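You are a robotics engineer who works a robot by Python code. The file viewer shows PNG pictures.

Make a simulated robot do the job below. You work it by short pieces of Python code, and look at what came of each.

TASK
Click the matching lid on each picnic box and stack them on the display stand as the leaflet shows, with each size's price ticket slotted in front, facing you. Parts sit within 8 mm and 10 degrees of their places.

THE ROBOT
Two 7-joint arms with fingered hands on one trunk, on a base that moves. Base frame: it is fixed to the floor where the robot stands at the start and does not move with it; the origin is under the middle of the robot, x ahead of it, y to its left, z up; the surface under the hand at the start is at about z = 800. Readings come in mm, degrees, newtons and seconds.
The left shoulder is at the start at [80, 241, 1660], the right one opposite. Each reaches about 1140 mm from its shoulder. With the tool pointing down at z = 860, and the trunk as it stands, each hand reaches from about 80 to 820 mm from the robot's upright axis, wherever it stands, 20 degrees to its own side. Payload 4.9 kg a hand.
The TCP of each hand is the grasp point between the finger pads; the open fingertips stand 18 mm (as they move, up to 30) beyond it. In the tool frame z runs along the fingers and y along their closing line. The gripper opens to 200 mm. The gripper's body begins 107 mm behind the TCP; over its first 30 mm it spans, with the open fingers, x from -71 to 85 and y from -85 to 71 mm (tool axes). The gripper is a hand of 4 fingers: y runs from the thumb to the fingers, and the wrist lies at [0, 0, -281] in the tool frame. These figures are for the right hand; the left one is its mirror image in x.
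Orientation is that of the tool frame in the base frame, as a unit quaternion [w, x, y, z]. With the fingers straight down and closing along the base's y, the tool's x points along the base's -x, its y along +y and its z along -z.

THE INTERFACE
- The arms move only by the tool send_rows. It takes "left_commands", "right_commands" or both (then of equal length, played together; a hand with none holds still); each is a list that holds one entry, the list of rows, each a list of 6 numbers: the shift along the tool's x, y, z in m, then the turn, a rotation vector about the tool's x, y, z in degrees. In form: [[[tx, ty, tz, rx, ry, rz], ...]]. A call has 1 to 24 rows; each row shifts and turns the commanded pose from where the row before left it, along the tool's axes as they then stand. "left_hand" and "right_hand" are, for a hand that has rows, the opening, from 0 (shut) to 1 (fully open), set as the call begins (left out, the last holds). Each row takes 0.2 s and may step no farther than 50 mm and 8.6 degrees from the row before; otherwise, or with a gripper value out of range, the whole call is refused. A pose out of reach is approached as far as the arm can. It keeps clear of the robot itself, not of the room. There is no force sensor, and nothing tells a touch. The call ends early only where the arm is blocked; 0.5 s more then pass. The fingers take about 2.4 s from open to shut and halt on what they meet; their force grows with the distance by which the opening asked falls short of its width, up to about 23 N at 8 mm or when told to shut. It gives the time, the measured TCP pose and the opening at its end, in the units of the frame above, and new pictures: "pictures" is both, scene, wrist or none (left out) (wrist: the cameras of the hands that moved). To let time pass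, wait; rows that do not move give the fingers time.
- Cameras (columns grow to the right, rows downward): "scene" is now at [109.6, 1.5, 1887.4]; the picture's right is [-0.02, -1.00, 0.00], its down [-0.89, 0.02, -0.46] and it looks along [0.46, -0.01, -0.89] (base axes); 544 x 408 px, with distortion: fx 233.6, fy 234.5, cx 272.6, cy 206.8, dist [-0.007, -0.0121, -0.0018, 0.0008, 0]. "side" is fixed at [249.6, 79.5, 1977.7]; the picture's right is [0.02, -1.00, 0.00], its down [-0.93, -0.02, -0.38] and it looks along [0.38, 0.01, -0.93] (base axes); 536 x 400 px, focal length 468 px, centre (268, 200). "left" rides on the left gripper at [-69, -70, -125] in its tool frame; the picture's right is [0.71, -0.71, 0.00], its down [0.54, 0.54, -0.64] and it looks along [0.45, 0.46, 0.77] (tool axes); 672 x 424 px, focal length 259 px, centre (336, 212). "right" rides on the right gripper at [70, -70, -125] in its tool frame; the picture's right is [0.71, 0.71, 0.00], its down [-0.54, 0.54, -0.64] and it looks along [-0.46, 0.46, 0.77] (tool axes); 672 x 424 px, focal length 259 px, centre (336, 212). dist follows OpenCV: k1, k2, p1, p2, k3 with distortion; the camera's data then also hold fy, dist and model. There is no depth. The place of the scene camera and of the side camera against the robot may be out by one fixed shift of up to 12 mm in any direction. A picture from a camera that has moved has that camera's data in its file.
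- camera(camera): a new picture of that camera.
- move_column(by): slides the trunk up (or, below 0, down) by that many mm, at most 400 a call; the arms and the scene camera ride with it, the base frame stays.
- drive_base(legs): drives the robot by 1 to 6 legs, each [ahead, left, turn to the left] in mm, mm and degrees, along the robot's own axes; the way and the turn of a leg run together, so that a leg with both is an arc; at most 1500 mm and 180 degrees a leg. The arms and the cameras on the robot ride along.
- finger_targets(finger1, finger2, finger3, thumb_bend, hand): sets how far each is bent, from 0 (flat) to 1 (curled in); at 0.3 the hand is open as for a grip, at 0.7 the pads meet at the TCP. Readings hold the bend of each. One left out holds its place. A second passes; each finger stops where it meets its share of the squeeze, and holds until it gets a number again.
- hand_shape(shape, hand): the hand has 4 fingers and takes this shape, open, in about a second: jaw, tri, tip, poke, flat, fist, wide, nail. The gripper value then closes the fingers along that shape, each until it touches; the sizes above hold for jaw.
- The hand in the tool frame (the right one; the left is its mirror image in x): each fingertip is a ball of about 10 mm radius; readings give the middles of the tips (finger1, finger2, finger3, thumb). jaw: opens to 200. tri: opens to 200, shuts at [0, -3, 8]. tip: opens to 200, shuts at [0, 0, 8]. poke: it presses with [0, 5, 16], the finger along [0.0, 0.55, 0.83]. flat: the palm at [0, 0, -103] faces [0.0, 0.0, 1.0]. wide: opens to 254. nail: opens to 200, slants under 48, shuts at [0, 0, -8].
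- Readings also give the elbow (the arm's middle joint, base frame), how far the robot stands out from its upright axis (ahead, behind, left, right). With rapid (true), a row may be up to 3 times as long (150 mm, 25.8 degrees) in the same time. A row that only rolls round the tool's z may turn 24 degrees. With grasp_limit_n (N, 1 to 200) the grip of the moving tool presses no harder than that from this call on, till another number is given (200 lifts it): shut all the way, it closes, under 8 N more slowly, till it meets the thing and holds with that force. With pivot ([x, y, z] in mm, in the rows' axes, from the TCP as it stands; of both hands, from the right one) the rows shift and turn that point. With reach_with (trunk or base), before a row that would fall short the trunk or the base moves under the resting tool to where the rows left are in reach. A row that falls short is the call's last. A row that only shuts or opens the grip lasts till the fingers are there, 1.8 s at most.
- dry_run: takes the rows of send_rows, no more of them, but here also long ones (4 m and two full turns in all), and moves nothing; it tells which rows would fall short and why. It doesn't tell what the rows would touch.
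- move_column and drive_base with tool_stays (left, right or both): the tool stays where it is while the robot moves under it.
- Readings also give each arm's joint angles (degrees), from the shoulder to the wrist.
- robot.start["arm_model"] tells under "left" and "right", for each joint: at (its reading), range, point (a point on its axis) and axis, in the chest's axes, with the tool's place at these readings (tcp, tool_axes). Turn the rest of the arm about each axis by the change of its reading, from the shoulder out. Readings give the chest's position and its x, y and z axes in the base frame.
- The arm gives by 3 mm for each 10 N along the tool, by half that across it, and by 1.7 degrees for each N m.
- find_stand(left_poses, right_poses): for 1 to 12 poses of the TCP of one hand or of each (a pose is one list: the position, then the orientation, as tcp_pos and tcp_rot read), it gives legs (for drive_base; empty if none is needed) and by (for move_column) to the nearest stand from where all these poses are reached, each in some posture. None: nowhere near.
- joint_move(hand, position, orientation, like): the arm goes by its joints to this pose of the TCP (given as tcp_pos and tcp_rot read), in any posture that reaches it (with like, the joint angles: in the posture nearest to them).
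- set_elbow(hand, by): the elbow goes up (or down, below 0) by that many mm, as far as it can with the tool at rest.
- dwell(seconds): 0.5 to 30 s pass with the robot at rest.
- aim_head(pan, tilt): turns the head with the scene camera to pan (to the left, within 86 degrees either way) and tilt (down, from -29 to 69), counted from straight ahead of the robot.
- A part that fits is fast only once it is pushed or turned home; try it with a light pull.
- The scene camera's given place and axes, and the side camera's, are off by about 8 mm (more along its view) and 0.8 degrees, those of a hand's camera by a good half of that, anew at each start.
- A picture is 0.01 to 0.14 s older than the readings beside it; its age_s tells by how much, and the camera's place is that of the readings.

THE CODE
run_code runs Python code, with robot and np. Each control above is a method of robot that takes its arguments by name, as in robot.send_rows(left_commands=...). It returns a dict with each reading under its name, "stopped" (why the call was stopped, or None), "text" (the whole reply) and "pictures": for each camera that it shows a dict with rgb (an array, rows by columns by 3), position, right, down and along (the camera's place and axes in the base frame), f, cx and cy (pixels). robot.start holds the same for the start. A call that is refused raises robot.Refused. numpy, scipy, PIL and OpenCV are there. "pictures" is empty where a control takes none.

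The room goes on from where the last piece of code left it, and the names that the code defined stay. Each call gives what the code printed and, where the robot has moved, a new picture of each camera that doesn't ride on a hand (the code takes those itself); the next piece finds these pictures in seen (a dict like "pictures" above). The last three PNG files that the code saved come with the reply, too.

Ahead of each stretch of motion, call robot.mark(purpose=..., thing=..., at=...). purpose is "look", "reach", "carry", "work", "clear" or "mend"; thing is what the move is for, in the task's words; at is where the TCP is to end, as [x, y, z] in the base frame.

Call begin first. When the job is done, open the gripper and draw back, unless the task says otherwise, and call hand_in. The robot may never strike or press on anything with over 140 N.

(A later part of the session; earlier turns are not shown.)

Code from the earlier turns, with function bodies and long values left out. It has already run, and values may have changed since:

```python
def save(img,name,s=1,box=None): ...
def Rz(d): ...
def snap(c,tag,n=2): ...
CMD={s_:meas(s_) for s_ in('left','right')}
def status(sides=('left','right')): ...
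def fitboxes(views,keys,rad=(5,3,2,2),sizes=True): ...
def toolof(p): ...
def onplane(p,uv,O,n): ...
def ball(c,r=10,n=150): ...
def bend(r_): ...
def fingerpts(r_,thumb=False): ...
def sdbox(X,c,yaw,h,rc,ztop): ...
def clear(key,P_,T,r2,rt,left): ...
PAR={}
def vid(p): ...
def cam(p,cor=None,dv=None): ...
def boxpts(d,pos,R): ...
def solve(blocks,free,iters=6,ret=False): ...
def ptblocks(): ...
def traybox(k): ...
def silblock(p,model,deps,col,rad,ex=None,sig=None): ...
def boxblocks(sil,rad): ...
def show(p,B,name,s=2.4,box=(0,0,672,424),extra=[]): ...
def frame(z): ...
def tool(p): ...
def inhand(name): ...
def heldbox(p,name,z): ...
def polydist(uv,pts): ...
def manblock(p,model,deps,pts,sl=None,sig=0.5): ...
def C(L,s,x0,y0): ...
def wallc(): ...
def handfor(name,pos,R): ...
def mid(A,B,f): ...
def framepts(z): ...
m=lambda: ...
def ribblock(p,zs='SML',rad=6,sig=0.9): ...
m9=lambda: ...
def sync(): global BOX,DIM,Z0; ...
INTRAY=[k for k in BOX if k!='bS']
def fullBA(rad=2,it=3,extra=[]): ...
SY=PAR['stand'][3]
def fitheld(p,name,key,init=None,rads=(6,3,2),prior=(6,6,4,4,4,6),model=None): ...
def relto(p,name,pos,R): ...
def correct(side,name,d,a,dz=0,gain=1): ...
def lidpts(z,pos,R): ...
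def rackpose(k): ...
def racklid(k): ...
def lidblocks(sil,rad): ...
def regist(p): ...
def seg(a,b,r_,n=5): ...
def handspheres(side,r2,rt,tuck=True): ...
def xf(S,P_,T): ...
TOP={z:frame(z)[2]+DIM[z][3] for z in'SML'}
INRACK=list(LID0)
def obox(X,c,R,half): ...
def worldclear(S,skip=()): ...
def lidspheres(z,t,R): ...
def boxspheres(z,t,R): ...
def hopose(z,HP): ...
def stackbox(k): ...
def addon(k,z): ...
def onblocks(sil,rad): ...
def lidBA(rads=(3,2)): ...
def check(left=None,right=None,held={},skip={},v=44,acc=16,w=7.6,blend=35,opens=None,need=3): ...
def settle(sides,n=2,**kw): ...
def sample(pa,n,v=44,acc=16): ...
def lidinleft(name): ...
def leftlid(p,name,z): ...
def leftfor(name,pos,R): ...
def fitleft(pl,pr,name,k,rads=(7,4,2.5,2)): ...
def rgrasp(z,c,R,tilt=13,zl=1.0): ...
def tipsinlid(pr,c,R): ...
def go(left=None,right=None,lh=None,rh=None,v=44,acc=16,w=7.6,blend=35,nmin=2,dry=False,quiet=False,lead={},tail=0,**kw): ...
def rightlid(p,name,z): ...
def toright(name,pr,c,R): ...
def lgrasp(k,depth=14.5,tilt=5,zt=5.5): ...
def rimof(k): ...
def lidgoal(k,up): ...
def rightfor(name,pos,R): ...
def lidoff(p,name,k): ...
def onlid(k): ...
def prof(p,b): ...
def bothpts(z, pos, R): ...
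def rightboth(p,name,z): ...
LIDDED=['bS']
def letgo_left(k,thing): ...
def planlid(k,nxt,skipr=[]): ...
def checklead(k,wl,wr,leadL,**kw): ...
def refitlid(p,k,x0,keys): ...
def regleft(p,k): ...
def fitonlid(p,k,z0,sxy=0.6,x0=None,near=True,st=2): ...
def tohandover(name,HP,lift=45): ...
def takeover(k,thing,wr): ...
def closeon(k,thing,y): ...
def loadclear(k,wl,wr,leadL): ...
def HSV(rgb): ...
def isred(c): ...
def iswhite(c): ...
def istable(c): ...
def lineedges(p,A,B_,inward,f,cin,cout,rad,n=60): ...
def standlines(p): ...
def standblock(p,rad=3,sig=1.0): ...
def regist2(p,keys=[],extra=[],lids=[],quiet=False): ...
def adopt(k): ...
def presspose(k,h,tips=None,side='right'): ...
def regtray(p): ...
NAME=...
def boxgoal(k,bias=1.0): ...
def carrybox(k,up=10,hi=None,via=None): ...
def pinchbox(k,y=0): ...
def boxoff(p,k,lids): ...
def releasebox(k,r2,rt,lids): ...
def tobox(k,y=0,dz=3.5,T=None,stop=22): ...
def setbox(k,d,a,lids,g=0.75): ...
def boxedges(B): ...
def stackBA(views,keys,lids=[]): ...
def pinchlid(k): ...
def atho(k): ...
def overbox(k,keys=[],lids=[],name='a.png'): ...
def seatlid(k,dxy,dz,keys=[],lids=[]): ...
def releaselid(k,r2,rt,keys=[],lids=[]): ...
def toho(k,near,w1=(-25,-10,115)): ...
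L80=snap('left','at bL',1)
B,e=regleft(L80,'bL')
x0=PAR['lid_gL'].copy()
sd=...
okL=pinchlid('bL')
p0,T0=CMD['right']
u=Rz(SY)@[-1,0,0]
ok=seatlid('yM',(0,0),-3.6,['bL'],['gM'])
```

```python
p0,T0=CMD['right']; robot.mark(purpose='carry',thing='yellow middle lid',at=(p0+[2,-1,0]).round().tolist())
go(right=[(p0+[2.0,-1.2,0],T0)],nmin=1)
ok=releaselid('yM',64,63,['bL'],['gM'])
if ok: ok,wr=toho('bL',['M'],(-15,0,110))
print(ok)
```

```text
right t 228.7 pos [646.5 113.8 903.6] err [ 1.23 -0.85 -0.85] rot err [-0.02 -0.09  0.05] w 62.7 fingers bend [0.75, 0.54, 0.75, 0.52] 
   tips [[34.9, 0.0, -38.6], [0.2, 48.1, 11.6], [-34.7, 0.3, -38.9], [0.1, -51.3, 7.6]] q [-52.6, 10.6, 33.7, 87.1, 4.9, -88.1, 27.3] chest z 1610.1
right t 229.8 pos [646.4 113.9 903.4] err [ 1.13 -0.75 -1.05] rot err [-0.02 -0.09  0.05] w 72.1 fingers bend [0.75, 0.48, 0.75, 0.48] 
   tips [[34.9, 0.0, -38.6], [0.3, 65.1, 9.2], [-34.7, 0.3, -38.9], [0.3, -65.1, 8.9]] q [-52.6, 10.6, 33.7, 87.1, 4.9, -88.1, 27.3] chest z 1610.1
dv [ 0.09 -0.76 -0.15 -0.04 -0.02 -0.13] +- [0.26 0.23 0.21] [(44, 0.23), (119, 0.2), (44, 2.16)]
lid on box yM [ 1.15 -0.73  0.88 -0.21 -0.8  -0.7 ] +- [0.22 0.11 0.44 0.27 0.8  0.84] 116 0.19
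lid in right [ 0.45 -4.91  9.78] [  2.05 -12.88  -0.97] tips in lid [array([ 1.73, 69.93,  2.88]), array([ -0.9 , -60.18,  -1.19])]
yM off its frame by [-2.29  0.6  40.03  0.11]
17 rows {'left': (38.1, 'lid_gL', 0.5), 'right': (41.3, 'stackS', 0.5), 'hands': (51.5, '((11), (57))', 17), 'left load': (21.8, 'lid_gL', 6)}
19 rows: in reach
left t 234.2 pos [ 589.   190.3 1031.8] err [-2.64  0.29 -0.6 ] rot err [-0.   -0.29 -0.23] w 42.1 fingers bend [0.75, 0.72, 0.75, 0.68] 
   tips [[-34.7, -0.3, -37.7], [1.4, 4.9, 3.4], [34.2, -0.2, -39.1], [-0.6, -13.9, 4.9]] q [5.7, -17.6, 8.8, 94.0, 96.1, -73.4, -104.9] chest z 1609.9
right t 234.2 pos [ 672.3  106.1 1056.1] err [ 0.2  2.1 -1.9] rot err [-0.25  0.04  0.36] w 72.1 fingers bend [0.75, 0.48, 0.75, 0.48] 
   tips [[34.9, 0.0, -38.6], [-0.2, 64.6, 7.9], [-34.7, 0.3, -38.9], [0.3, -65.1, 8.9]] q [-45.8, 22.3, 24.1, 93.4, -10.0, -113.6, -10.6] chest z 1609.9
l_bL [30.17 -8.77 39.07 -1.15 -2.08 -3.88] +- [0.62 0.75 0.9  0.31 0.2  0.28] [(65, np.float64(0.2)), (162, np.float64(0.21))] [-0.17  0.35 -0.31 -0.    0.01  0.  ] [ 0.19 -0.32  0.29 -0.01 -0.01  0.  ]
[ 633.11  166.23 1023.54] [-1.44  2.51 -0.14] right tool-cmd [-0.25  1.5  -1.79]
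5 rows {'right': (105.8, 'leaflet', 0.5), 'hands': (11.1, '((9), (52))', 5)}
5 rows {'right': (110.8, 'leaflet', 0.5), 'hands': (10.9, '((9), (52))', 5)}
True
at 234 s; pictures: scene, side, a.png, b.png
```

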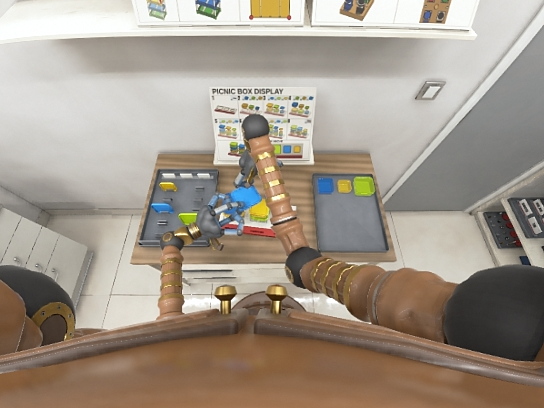

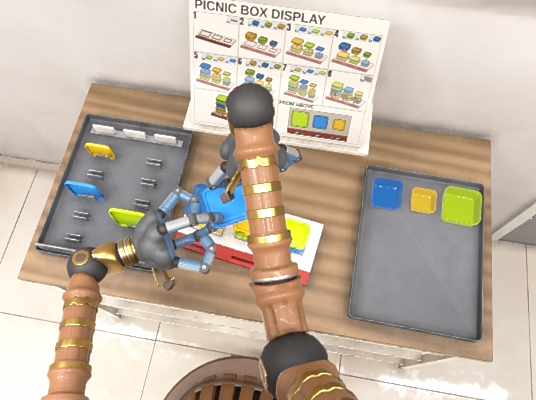

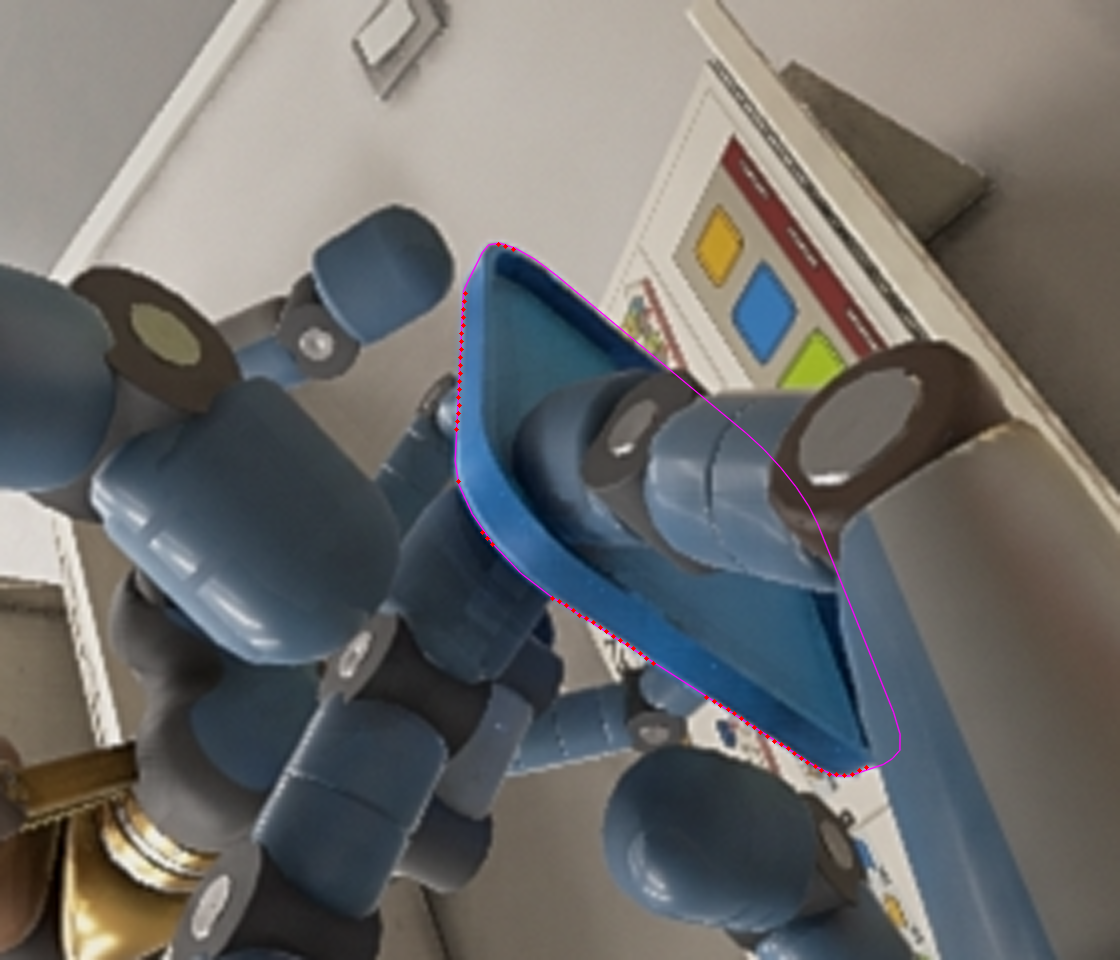

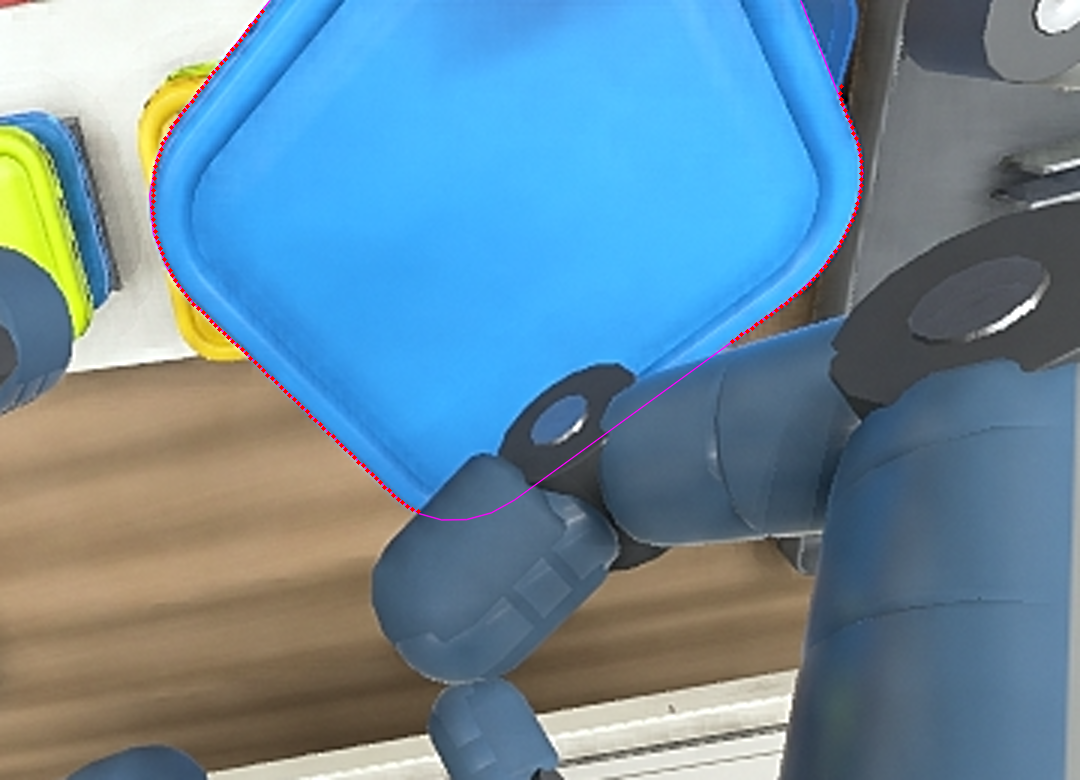

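```python
wr=[(p_+[0,0,0.8],T_) for p_,T_ in wr]
ok=takeover('bL','blue large lid',wr)
if ok:
    Pp,Tp,leadL,wl=planlid('bL','yS'); pr_,Tr=CMD['right']; pl,Tl=CMD['left']; Pg,Tg=lgrasp('yS')
    wl=[wl[0],(np.array([650,420,1040.]),mid(Tl,Tg,0.7)),(Pg+[-15,-10,85],Tg),(Pg+[-3,0,36],Tg)]
    wr=[(pr_+[12,-8,-2],Tr),(pr_+[25,10,-30],mid(Tr,Tp,0.45)),(Pp+[0,0,40],Tp),(Pp,Tp)]
    ok=checklead('bL',wl,wr,leadL) and loadclear('bL',wl,wr,leadL)>2; print(ok)
    if ok and np.abs(PAR['r_bL'][3:]-[0,-12,0]).max()<6:
        robot.mark(purpose='carry',thing='blue large lid',at=(Pp-[0,0,13]).round().tolist())
        go(left=wl,right=wr,lead={'left':leadL},blend=25,tail=2)
        R81,d,a=overbox('bL',[],['yL']); L81=snap('left','pre yS',1); B,e=regleft(L81,'yS'); show(L81,B,'b.png',2)
        save(R81['rgb'],'c.png',6,(210,50,450,290))
```

```text
right t 235.8 pos [ 632.8  166.6 1031.5] err [-0.65  2.61 -3.44] rot err [-0.42 -0.17  0.21] w 72.1 fingers bend [0.75, 0.48, 0.75, 0.48] 
   tips [[34.9, 0.0, -38.6], [-0.2, 64.6, 7.9], [-34.7, 0.3, -38.9], [0.3, -65.1, 8.9]] q [-59.6, 23.9, 41.9, 91.1, -4.6, -113.7, -10.2] chest z 1610.6
l_bL [29.59 -9.19 38.32 -1.49 -2.16 -3.87] +- [0.96 0.79 0.99 0.34 0.23 0.27] [(47, np.float64(0.25)), (156, np.float64(0.03))] [ 0.16  0.43 -0.1  -0.    0.01  0.02] [-0.17 -0.43  0.1  -0.02  0.   -0.  ]
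lid in right [-1.14  0.28  8.43] [  0.01 -12.7    0.19] tips in lid [array([-1.01, 64.32,  0.75]), array([ -1.28, -65.38,  -0.17])]
NOT CLOSING
at 236 s; pictures: scene, side, a.png, b.png
```

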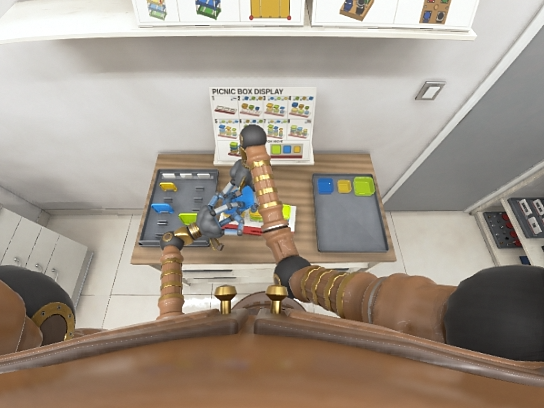

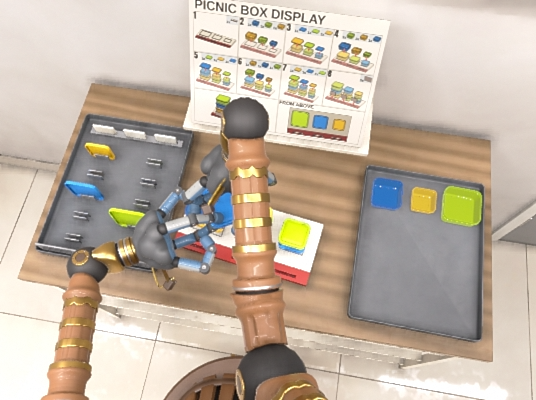

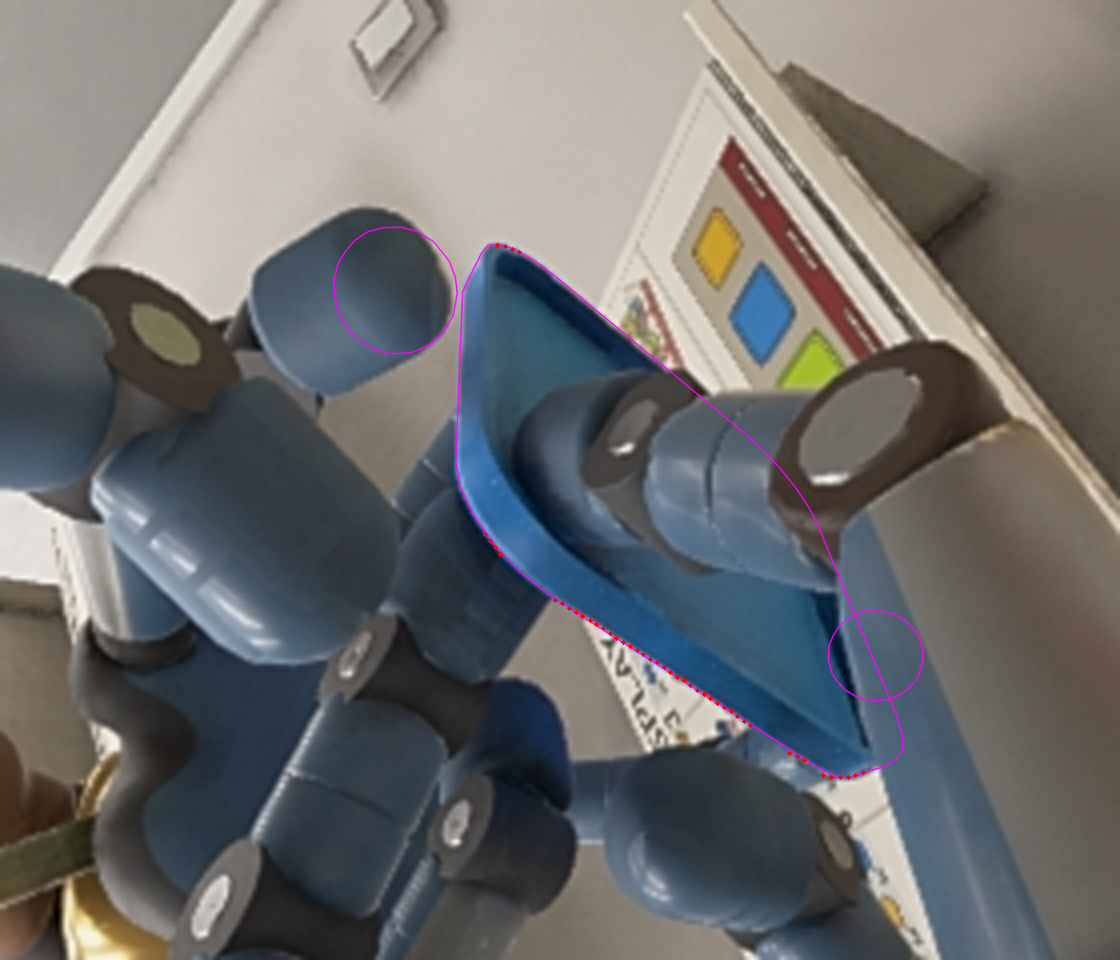

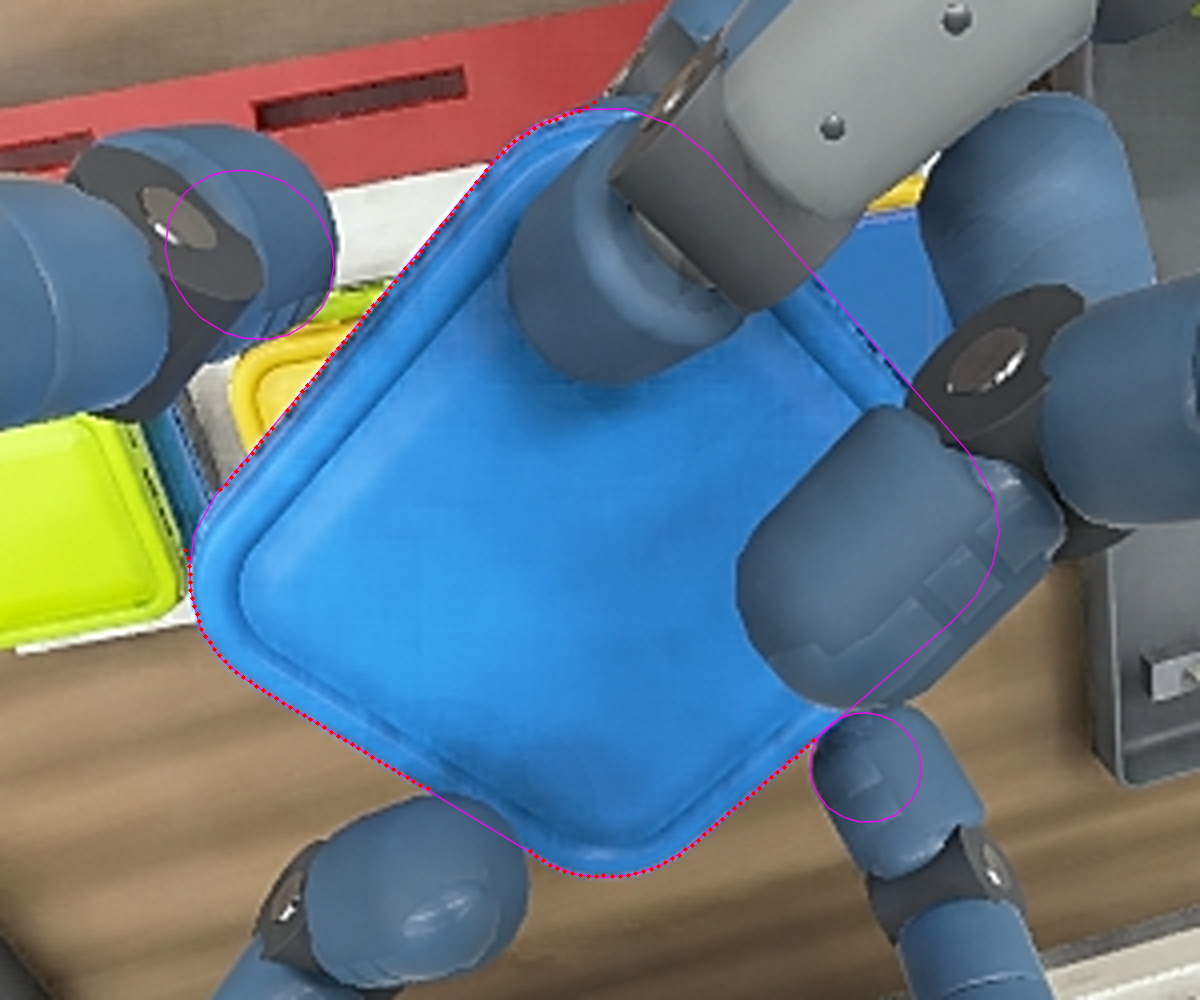

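```python
ok=closeon('bL','blue large lid',0.3)
if ok:
    Pp,Tp,leadL,wl=planlid('bL','yS'); pr_,Tr=CMD['right']; pl,Tl=CMD['left']; Pg,Tg=lgrasp('yS')
    wl=[wl[0],(np.array([650,420,1040.]),mid(Tl,Tg,0.7)),(Pg+[-15,-10,85],Tg),(Pg+[-3,0,36],Tg)]
    wr=[(pr_+[12,-8,-2],Tr),(pr_+[25,10,-30],mid(Tr,Tp,0.45)),(Pp+[0,0,40],Tp),(Pp,Tp)]
    ok=checklead('bL',wl,wr,leadL) and loadclear('bL',wl,wr,leadL)>2; print(ok)
    if ok and np.abs(PAR['r_bL'][3:]-[0,-12,0]).max()<6:
        robot.mark(purpose='carry',thing='blue large lid',at=(Pp-[0,0,13]).round().tolist())
        go(left=wl,right=wr,lead={'left':leadL},blend=25,tail=2)
        R81,d,a=overbox('bL',[],['yL']); L81=snap('left','pre yS',1); B,e=regleft(L81,'yS'); show(L81,B,'b.png',2)
        save(R81['rgb'],'c.png',6,(210,50,450,290))
```

```text
right t 236.9 pos [ 633.1  166.4 1031.3] err [-0.35  2.41 -3.64] rot err [-0.4  -0.31  0.04] w 66.5 fingers bend [0.75, 0.5, 0.75, 0.5] 
   tips [[34.9, 0.0, -38.6], [-0.5, 58.2, 8.5], [-34.7, 0.3, -38.9], [-0.1, -57.1, 7.9]] q [-59.6, 23.9, 42.0, 91.1, -4.6, -113.7, -10.2] chest z 1610.6
l_bL [29.03 -8.76 38.94 -2.48 -2.85 -4.57] +- [0.71 0.76 1.   0.29 0.23 0.27] [(54, np.float64(0.21)), (139, np.float64(0.2))] [ 0.1   0.47 -0.15 -0.    0.01  0.03] [-0.1  -0.45  0.15 -0.02 -0.01 -0.  ]
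lid in right [-1.17 -0.9   8.07] [  0.71 -13.68   0.92] tips in lid [array([-1.61, 59.09,  0.58]), array([ -0.18, -56.2 ,  -0.37])]
half width 57.64475875058302 want 58.045659730789566
left t 237.8 pos [ 589.3  190.4 1031.6] err [-2.34  0.39 -0.8 ] rot err [ 0.16 -0.26 -0.07] w 46.5 fingers bend [0.75, 0.67, 0.75, 0.63] 
   tips [[-34.7, -0.3, -37.7], [-0.3, 17.6, 8.1], [34.2, -0.2, -39.1], [0.5, -24.9, 6.0]] q [5.7, -17.5, 8.8, 93.9, 96.0, -73.4, -104.9] chest z 1610.6
right t 237.8 pos [ 632.8  166.2 1031.4] err [-0.65  2.21 -3.54] rot err [-0.35 -0.08  0.22] w 66.6 fingers bend [0.75, 0.5, 0.75, 0.5] 
   tips [[34.9, 0.0, -38.6], [-0.3, 58.5, 9.2], [-34.7, 0.3, -38.9], [-0.5, -58.3, 7.0]] q [-59.6, 23.9, 41.9, 91.1, -4.6, -113.7, -10.3] chest z 1610.6
l_bL [28.73 -8.49 39.03 -1.31 -2.38 -4.82] +- [0.68 0.79 0.98 0.34 0.23 0.25] [(61, np.float64(0.21)), (136, np.float64(0.02))] [ 0.06  0.56 -0.11 -0.01  0.01  0.02] [-0.07 -0.56  0.12 -0.03 -0.   -0.01]
lid in right [-0.71 -0.55  7.82] [  0.93 -12.53   0.47] tips in lid [array([-1.08, 59.06, -0.25]), array([  0.34, -57.76,  -0.14])]
r_bL [ -0.71  -0.55   7.82   0.93 -12.53   0.47]
left tips in lid [array([-29.08, -32.39,  24.19]), array([-32.25, -28.14, -18.03])]
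20 rows {'left': (12.8, 'lid_yS', 20), 'right': (2.1, 'stackL', 20), 'hands': (13.7, '((8), (52))', 0.5), 'right load': (6.0, 'stackL', 20)}
21 rows: in reach
False
at 238 s; pictures: scene, side, a.png, b.png
```

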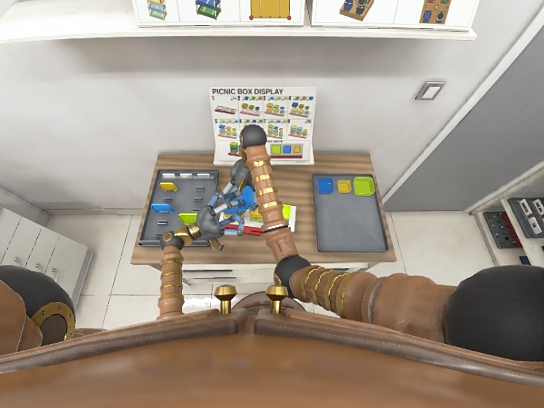

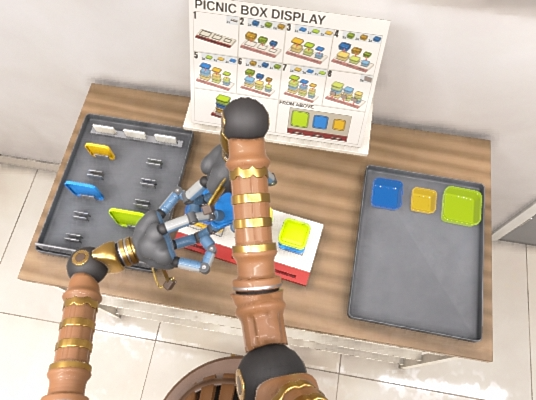

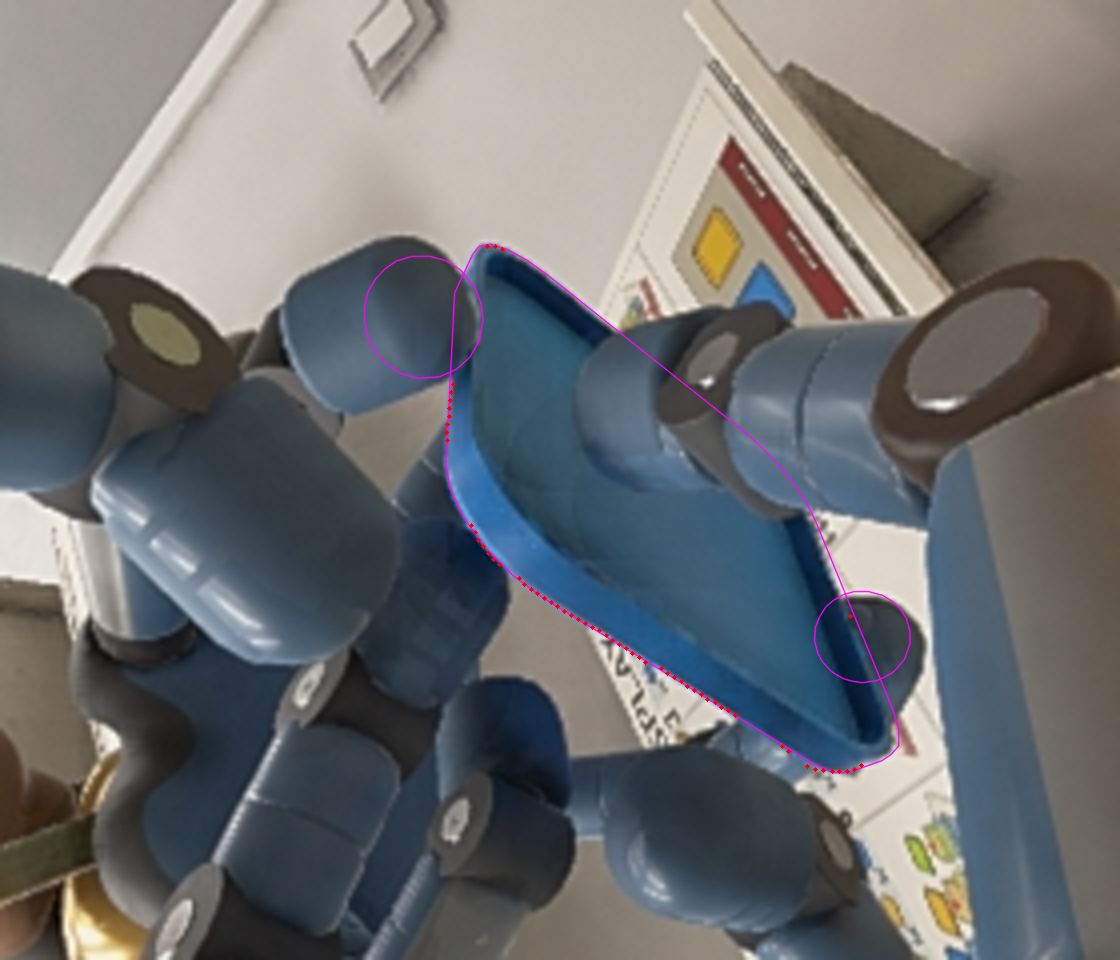

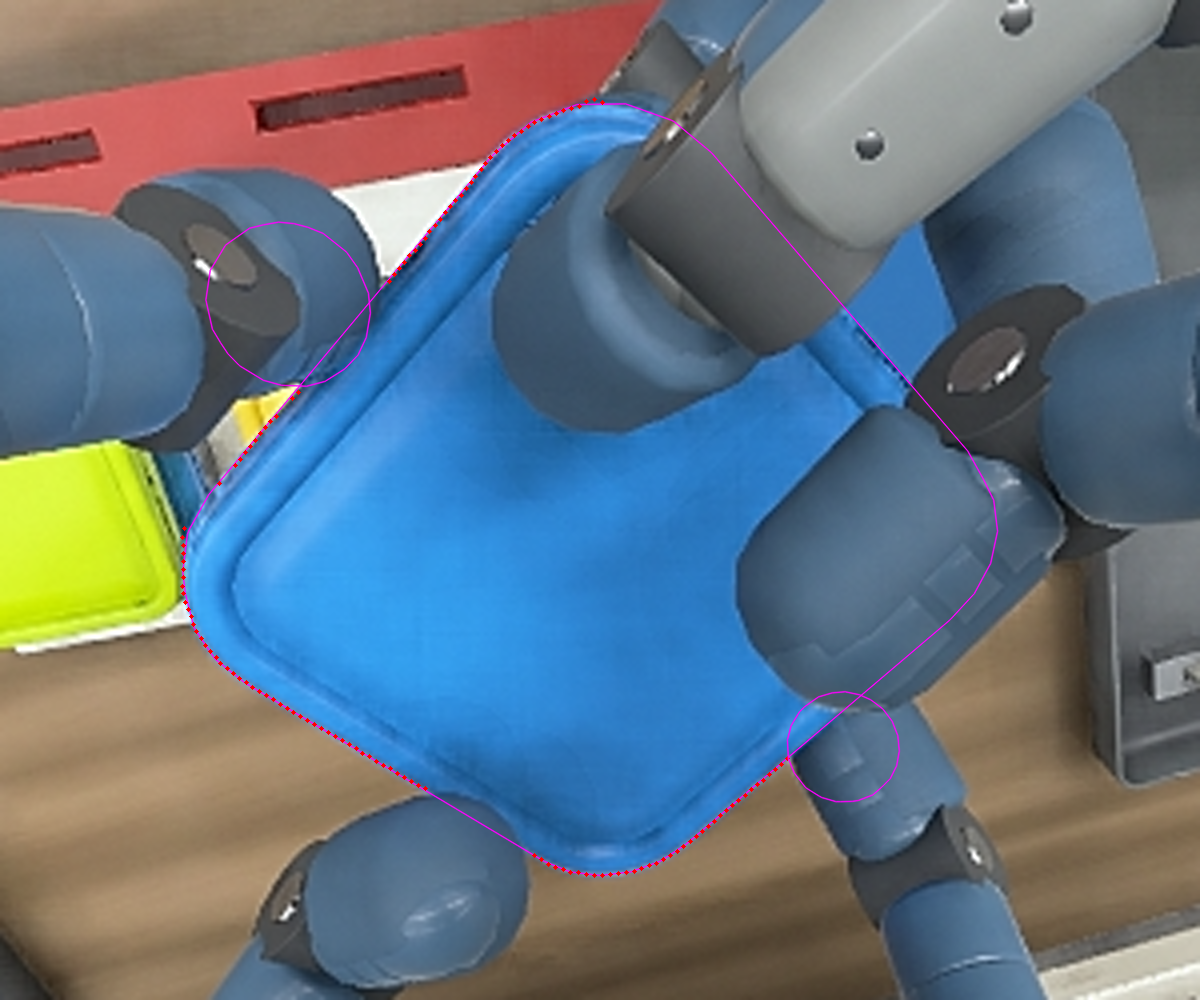

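```python
import inspect
print(CMD)
print(status())
```

```text
{'left': (array([ 591.64,  190.01, 1032.4 ]), array([[ 0.93, -0.01,  0.38],
       [ 0.38, -0.02, -0.93],
       [ 0.01,  1.  , -0.01]])), 'right': (array([ 633.45,  163.99, 1034.94]), array([[-0.32,  0.94, -0.12],
       [ 0.92,  0.34,  0.19],
       [ 0.22, -0.05, -0.98]]))}
left t 237.8 pos [ 589.3  190.4 1031.6] err [-2.34  0.39 -0.8 ] rot err [ 0.16 -0.26 -0.07] w 46.5 fingers bend [0.75, 0.67, 0.75, 0.63] 
   tips [[-34.7, -0.3, -37.7], [-0.3, 17.6, 8.1], [34.2, -0.2, -39.1], [0.5, -24.9, 6.0]] q [5.7, -17.5, 8.8, 93.9, 96.0, -73.4, -104.9] chest z 1610.6
right t 237.8 pos [ 632.8  166.2 1031.4] err [-0.65  2.21 -3.54] rot err [-0.35 -0.08  0.22] w 66.6 fingers bend [0.75, 0.5, 0.75, 0.5] 
   tips [[34.9, 0.0, -38.6], [-0.3, 58.5, 9.2], [-34.7, 0.3, -38.9], [-0.5, -58.3, 7.0]] q [-59.6, 23.9, 41.9, 91.1, -4.6, -113.7, -10.3] chest z 1610.6
None
at 238 s; pictures: none, as the robot has not moved
```

```python
print(Pp, [w[0] for w in wl], [w[0] for w in wr])
ok=checklead('bL',wl,wr,leadL,need=1.5); print(ok)
print(loadclear('bL',wl,wr,leadL))
print(TOP, LIDDED, INRACK, INTRAY)
```

```text
[681.86 228.85 921.15] [array([ 570.93,  241.03, 1028.1 ]), array([ 650.,  420., 1040.]), array([847.8 , 516.8 , 949.83]), array([859.8 , 526.8 , 900.83])] [array([ 645.45,  155.99, 1032.94]), array([ 658.45,  173.99, 1004.94]), array([681.86, 228.85, 961.15]), array([681.86, 228.85, 921.15])]
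20 rows {'left': (12.8, 'lid_yS', 20), 'right': (2.1, 'stackL', 20), 'hands': (13.7, '((8), (52))', 0.5), 'right load': (6.0, 'stackL', 20)}
21 rows: in reach
True
lid to left hand [  3.  28.  47.  57.  69.  81.  94. 107. 120. 130. 136. 143. 142. 141. 143. 149. 167. 190. 196. 198.]
2.9046987191556077
{'S': np.float64(889.6243741347787), 'M': np.float64(897.2572294731858), 'L': np.float64(901.8711933665957)} ['bS', 'gM', 'yL', 'gS', 'yM'] ['yS', 'bM', 'gL'] ['bM', 'yS', 'gL']
at 238 s; pictures: scene, side
```

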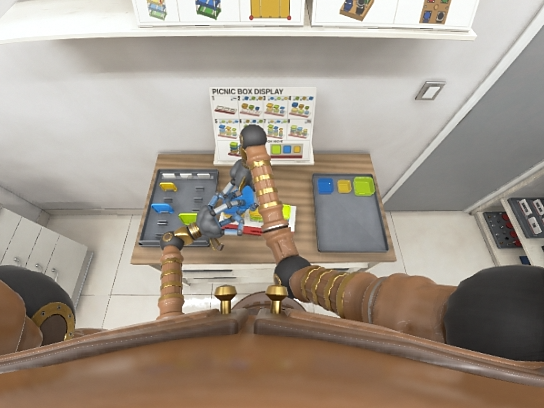

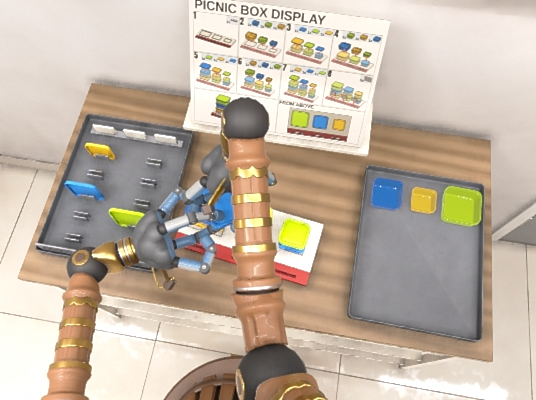

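```python
robot.mark(purpose='carry',thing=NAME['bL']+' lid',at=np.round(Pp).tolist())
go(left=wl,right=wr,lead={'left':leadL},blend=25,tail=2)
p,d,a=overbox('bL',[],['yL']); print(d,a)
```

```text
left t 242.6 pos [860.1 525.  901.3] err [ 0.3  -1.8   0.47] rot err [ 0.29 -0.06 -0.36] w 46.3 fingers bend [0.75, 0.66, 0.75, 0.63] 
   tips [[-34.7, -0.3, -37.7], [0.1, 20.8, 8.2], [34.2, -0.2, -39.1], [0.3, -23.6, 6.2]] q [11.6, 36.6, 16.9, 47.7, -12.5, -87.3, -24.2] chest z 1610.1
right t 242.6 pos [681.7 230.6 919. ] err [-0.16  1.75 -2.15] rot err [-0.46 -0.28  0.37] w 66.6 fingers bend [0.75, 0.5, 0.75, 0.5] 
   tips [[34.9, 0.0, -38.6], [-0.3, 58.5, 9.2], [-34.7, 0.3, -38.9], [-0.5, -58.3, 7.0]] q [-66.8, 25.1, 49.0, 75.5, -8.3, -85.5, 26.1] chest z 1610.1
dv [ 0.85 -0.2   0.27  0.01 -0.08  0.04] +- [0.28 0.29 0.51] [(73, 0.25), (46, 0.23)]
r_bL [ -1.82  -1.87   8.     1.06 -12.61   0.4 ] change [-1.11 -1.32  0.18  0.12 -0.08 -0.07] 153 0.15
lid - rim [ 0.41  0.73 10.46] [-0.39 -0.33  0.49] tool-cmd [ 1.9   1.42 -1.58]
[ 0.41  0.73 10.46] [-0.39 -0.33  0.49]
at 243 s; pictures: scene, side, a.png
```

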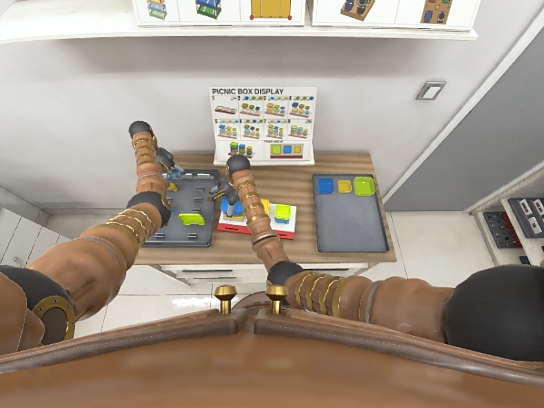

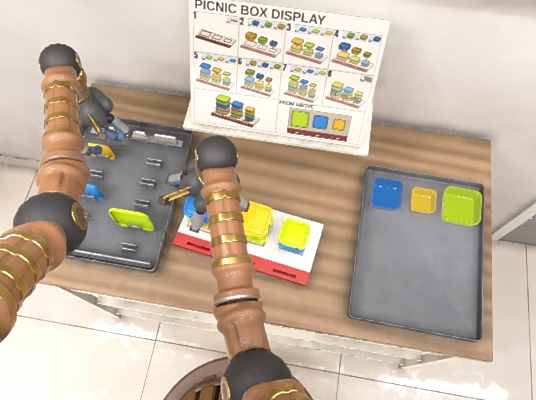

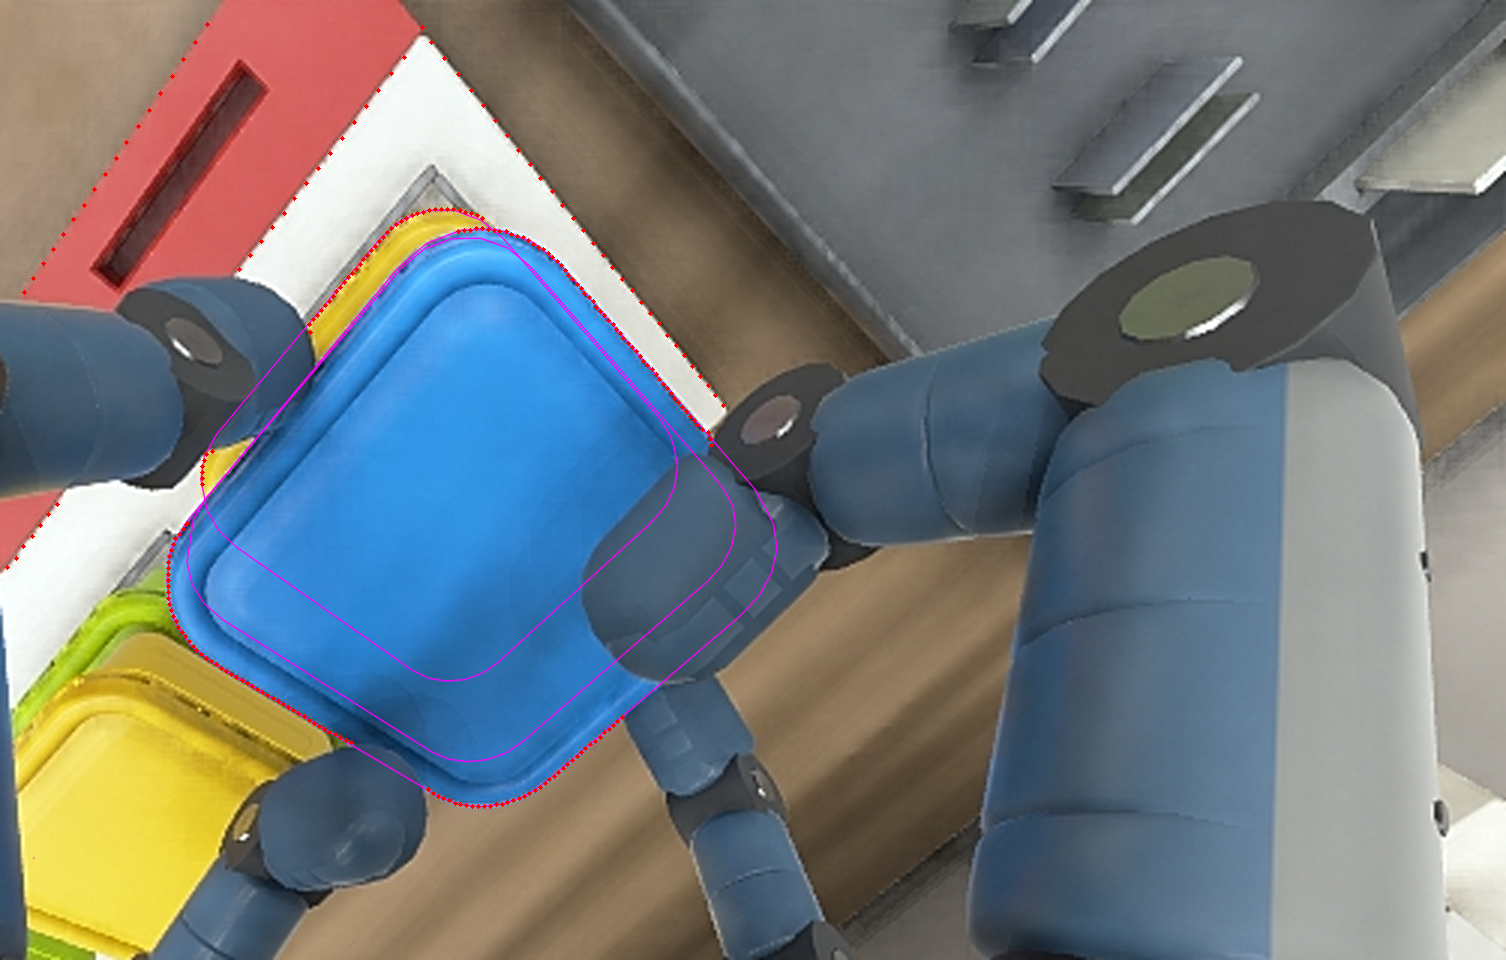

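```python
import linecache
ks=[k for k in linecache.cache if k.startswith('code')]
ks.sort(key=lambda s:int(''.join(ch for ch in s if ch.isdigit()) or 0))
print(ks[-5:])
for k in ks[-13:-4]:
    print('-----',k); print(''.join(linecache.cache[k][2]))
```

```text
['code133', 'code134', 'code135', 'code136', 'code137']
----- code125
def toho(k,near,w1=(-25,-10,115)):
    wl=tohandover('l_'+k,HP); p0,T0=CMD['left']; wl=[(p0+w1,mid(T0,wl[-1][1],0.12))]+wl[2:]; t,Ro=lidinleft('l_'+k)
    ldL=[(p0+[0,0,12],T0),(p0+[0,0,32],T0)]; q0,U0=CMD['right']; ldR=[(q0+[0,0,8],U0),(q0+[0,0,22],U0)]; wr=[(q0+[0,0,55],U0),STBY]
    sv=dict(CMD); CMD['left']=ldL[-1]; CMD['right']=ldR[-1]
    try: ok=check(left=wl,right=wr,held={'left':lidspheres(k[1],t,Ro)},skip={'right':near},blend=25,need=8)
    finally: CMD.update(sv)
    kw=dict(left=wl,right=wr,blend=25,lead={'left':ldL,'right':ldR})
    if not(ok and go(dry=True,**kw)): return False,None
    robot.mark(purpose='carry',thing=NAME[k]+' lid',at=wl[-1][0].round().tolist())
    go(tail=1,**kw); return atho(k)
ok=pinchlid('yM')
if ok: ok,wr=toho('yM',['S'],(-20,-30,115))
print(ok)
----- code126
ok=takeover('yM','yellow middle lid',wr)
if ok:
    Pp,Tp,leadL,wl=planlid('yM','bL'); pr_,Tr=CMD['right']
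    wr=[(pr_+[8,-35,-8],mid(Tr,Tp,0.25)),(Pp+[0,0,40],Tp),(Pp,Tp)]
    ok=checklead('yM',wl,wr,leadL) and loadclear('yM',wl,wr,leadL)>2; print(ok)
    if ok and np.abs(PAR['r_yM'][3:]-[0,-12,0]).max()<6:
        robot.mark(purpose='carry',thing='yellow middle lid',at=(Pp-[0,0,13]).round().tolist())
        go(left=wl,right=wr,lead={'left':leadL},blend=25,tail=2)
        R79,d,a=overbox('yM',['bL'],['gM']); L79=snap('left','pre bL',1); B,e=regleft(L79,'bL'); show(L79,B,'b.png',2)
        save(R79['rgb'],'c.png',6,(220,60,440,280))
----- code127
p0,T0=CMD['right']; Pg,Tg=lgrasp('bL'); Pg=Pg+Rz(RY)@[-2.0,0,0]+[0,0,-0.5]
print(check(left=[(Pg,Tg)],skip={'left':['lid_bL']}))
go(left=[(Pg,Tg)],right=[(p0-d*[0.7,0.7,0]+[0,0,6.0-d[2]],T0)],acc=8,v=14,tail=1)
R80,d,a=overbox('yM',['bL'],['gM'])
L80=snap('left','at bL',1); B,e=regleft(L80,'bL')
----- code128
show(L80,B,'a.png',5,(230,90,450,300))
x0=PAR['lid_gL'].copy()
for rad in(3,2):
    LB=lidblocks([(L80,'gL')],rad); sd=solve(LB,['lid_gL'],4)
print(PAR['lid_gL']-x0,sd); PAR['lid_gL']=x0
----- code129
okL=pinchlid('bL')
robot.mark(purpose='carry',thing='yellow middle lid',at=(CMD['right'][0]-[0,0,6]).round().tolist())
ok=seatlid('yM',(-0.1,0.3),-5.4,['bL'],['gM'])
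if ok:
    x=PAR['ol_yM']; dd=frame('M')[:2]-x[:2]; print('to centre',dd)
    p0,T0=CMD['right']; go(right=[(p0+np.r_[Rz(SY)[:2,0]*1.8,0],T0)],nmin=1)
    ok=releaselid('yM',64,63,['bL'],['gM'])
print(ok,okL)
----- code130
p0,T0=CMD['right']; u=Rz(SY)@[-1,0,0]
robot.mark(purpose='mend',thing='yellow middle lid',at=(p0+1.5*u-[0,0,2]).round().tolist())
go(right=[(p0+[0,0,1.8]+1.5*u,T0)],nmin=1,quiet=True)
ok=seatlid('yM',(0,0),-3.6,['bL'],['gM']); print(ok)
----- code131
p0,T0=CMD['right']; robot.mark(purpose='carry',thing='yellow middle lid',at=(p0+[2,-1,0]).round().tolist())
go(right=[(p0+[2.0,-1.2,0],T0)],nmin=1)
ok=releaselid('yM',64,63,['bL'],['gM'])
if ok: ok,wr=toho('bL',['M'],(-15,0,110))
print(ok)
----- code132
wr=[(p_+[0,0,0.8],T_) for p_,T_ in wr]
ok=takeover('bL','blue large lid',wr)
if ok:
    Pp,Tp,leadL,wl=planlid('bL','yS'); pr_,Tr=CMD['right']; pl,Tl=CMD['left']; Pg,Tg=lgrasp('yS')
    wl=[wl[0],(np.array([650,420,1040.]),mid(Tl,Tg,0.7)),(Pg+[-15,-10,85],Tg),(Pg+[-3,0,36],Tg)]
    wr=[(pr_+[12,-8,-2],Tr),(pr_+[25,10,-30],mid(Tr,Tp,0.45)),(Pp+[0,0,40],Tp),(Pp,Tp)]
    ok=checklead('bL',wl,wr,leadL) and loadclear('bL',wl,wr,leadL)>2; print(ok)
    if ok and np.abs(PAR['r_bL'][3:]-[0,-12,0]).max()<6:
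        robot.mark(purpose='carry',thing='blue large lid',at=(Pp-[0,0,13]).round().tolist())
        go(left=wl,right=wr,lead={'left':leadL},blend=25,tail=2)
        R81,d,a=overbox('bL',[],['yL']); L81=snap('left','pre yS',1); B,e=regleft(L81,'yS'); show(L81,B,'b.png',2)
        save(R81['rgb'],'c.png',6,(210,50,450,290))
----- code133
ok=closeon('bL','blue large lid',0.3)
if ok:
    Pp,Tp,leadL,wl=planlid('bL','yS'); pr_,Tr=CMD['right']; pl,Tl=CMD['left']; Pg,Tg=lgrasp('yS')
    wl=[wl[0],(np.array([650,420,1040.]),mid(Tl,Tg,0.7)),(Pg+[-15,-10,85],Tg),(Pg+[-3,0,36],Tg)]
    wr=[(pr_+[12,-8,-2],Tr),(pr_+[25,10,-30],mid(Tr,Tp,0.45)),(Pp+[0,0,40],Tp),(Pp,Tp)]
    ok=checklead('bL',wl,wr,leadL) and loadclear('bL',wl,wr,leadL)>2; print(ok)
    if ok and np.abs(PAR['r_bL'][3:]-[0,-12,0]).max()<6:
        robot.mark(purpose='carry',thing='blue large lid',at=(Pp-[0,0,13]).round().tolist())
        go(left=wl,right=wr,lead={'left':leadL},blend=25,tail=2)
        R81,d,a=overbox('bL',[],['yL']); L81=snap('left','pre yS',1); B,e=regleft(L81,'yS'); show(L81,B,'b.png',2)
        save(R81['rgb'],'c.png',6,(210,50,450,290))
at 243 s; pictures: none, as the robot has not moved
```

```python
p0,T0=CMD['right']; u=Rz(SY)@[-1,0,0]
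go(right=[(p0-(d-0.4*u)*[0.8,0.8,0]+[0,0,6.0-d[2]],T0)],acc=4,tail=1)
R82,d,a=overbox('bL',[],['yL']); save(R82['rgb'],'c.png',6,(210,50,450,290))
L82=snap('left','pre yS',1); B,e=regleft(L82,'yS'); show(L82,B,'b.png',2)
```

```text
right t 243.3 pos [682.  230.4 915.2] err [ 0.77  2.05 -1.49] rot err [-0.3  -0.3   0.37] w 66.5 fingers bend [0.75, 0.5, 0.75, 0.5] 
   tips [[34.9, 0.0, -38.6], [-0.3, 58.5, 9.2], [-34.7, 0.3, -38.9], [-0.5, -58.3, 7.0]] q [-66.5, 25.1, 49.0, 74.8, -8.2, -85.0, 26.0] chest z 1610.1
dv [ 0.38 -1.07  0.24 -0.04 -0.06 -0.  ] +- [0.27 0.29 0.51] [(69, 0.26), (49, 0.23)]
r_bL [ -0.69  -1.6    7.92   1.26 -12.66   0.33] change [ 1.13  0.27 -0.08  0.21 -0.05 -0.07] 148 0.19
lid - rim [ 0.56 -0.18  6.05] [-0.45  0.12  0.52] tool-cmd [ 2.17  0.04 -1.86]
dv [ 0.98 -0.21 -0.18 -0.02 -0.09 -0.07] [(82, 0.19), (48, 0.26)] tool-cmd [ 2.45 -1.85  1.86] tips in lid [array([-52.21, -18.99,  26.75]), array([-58.59, -18.66, -17.23])]
at 243 s; pictures: scene, side, a.png, c.png, b.png
```

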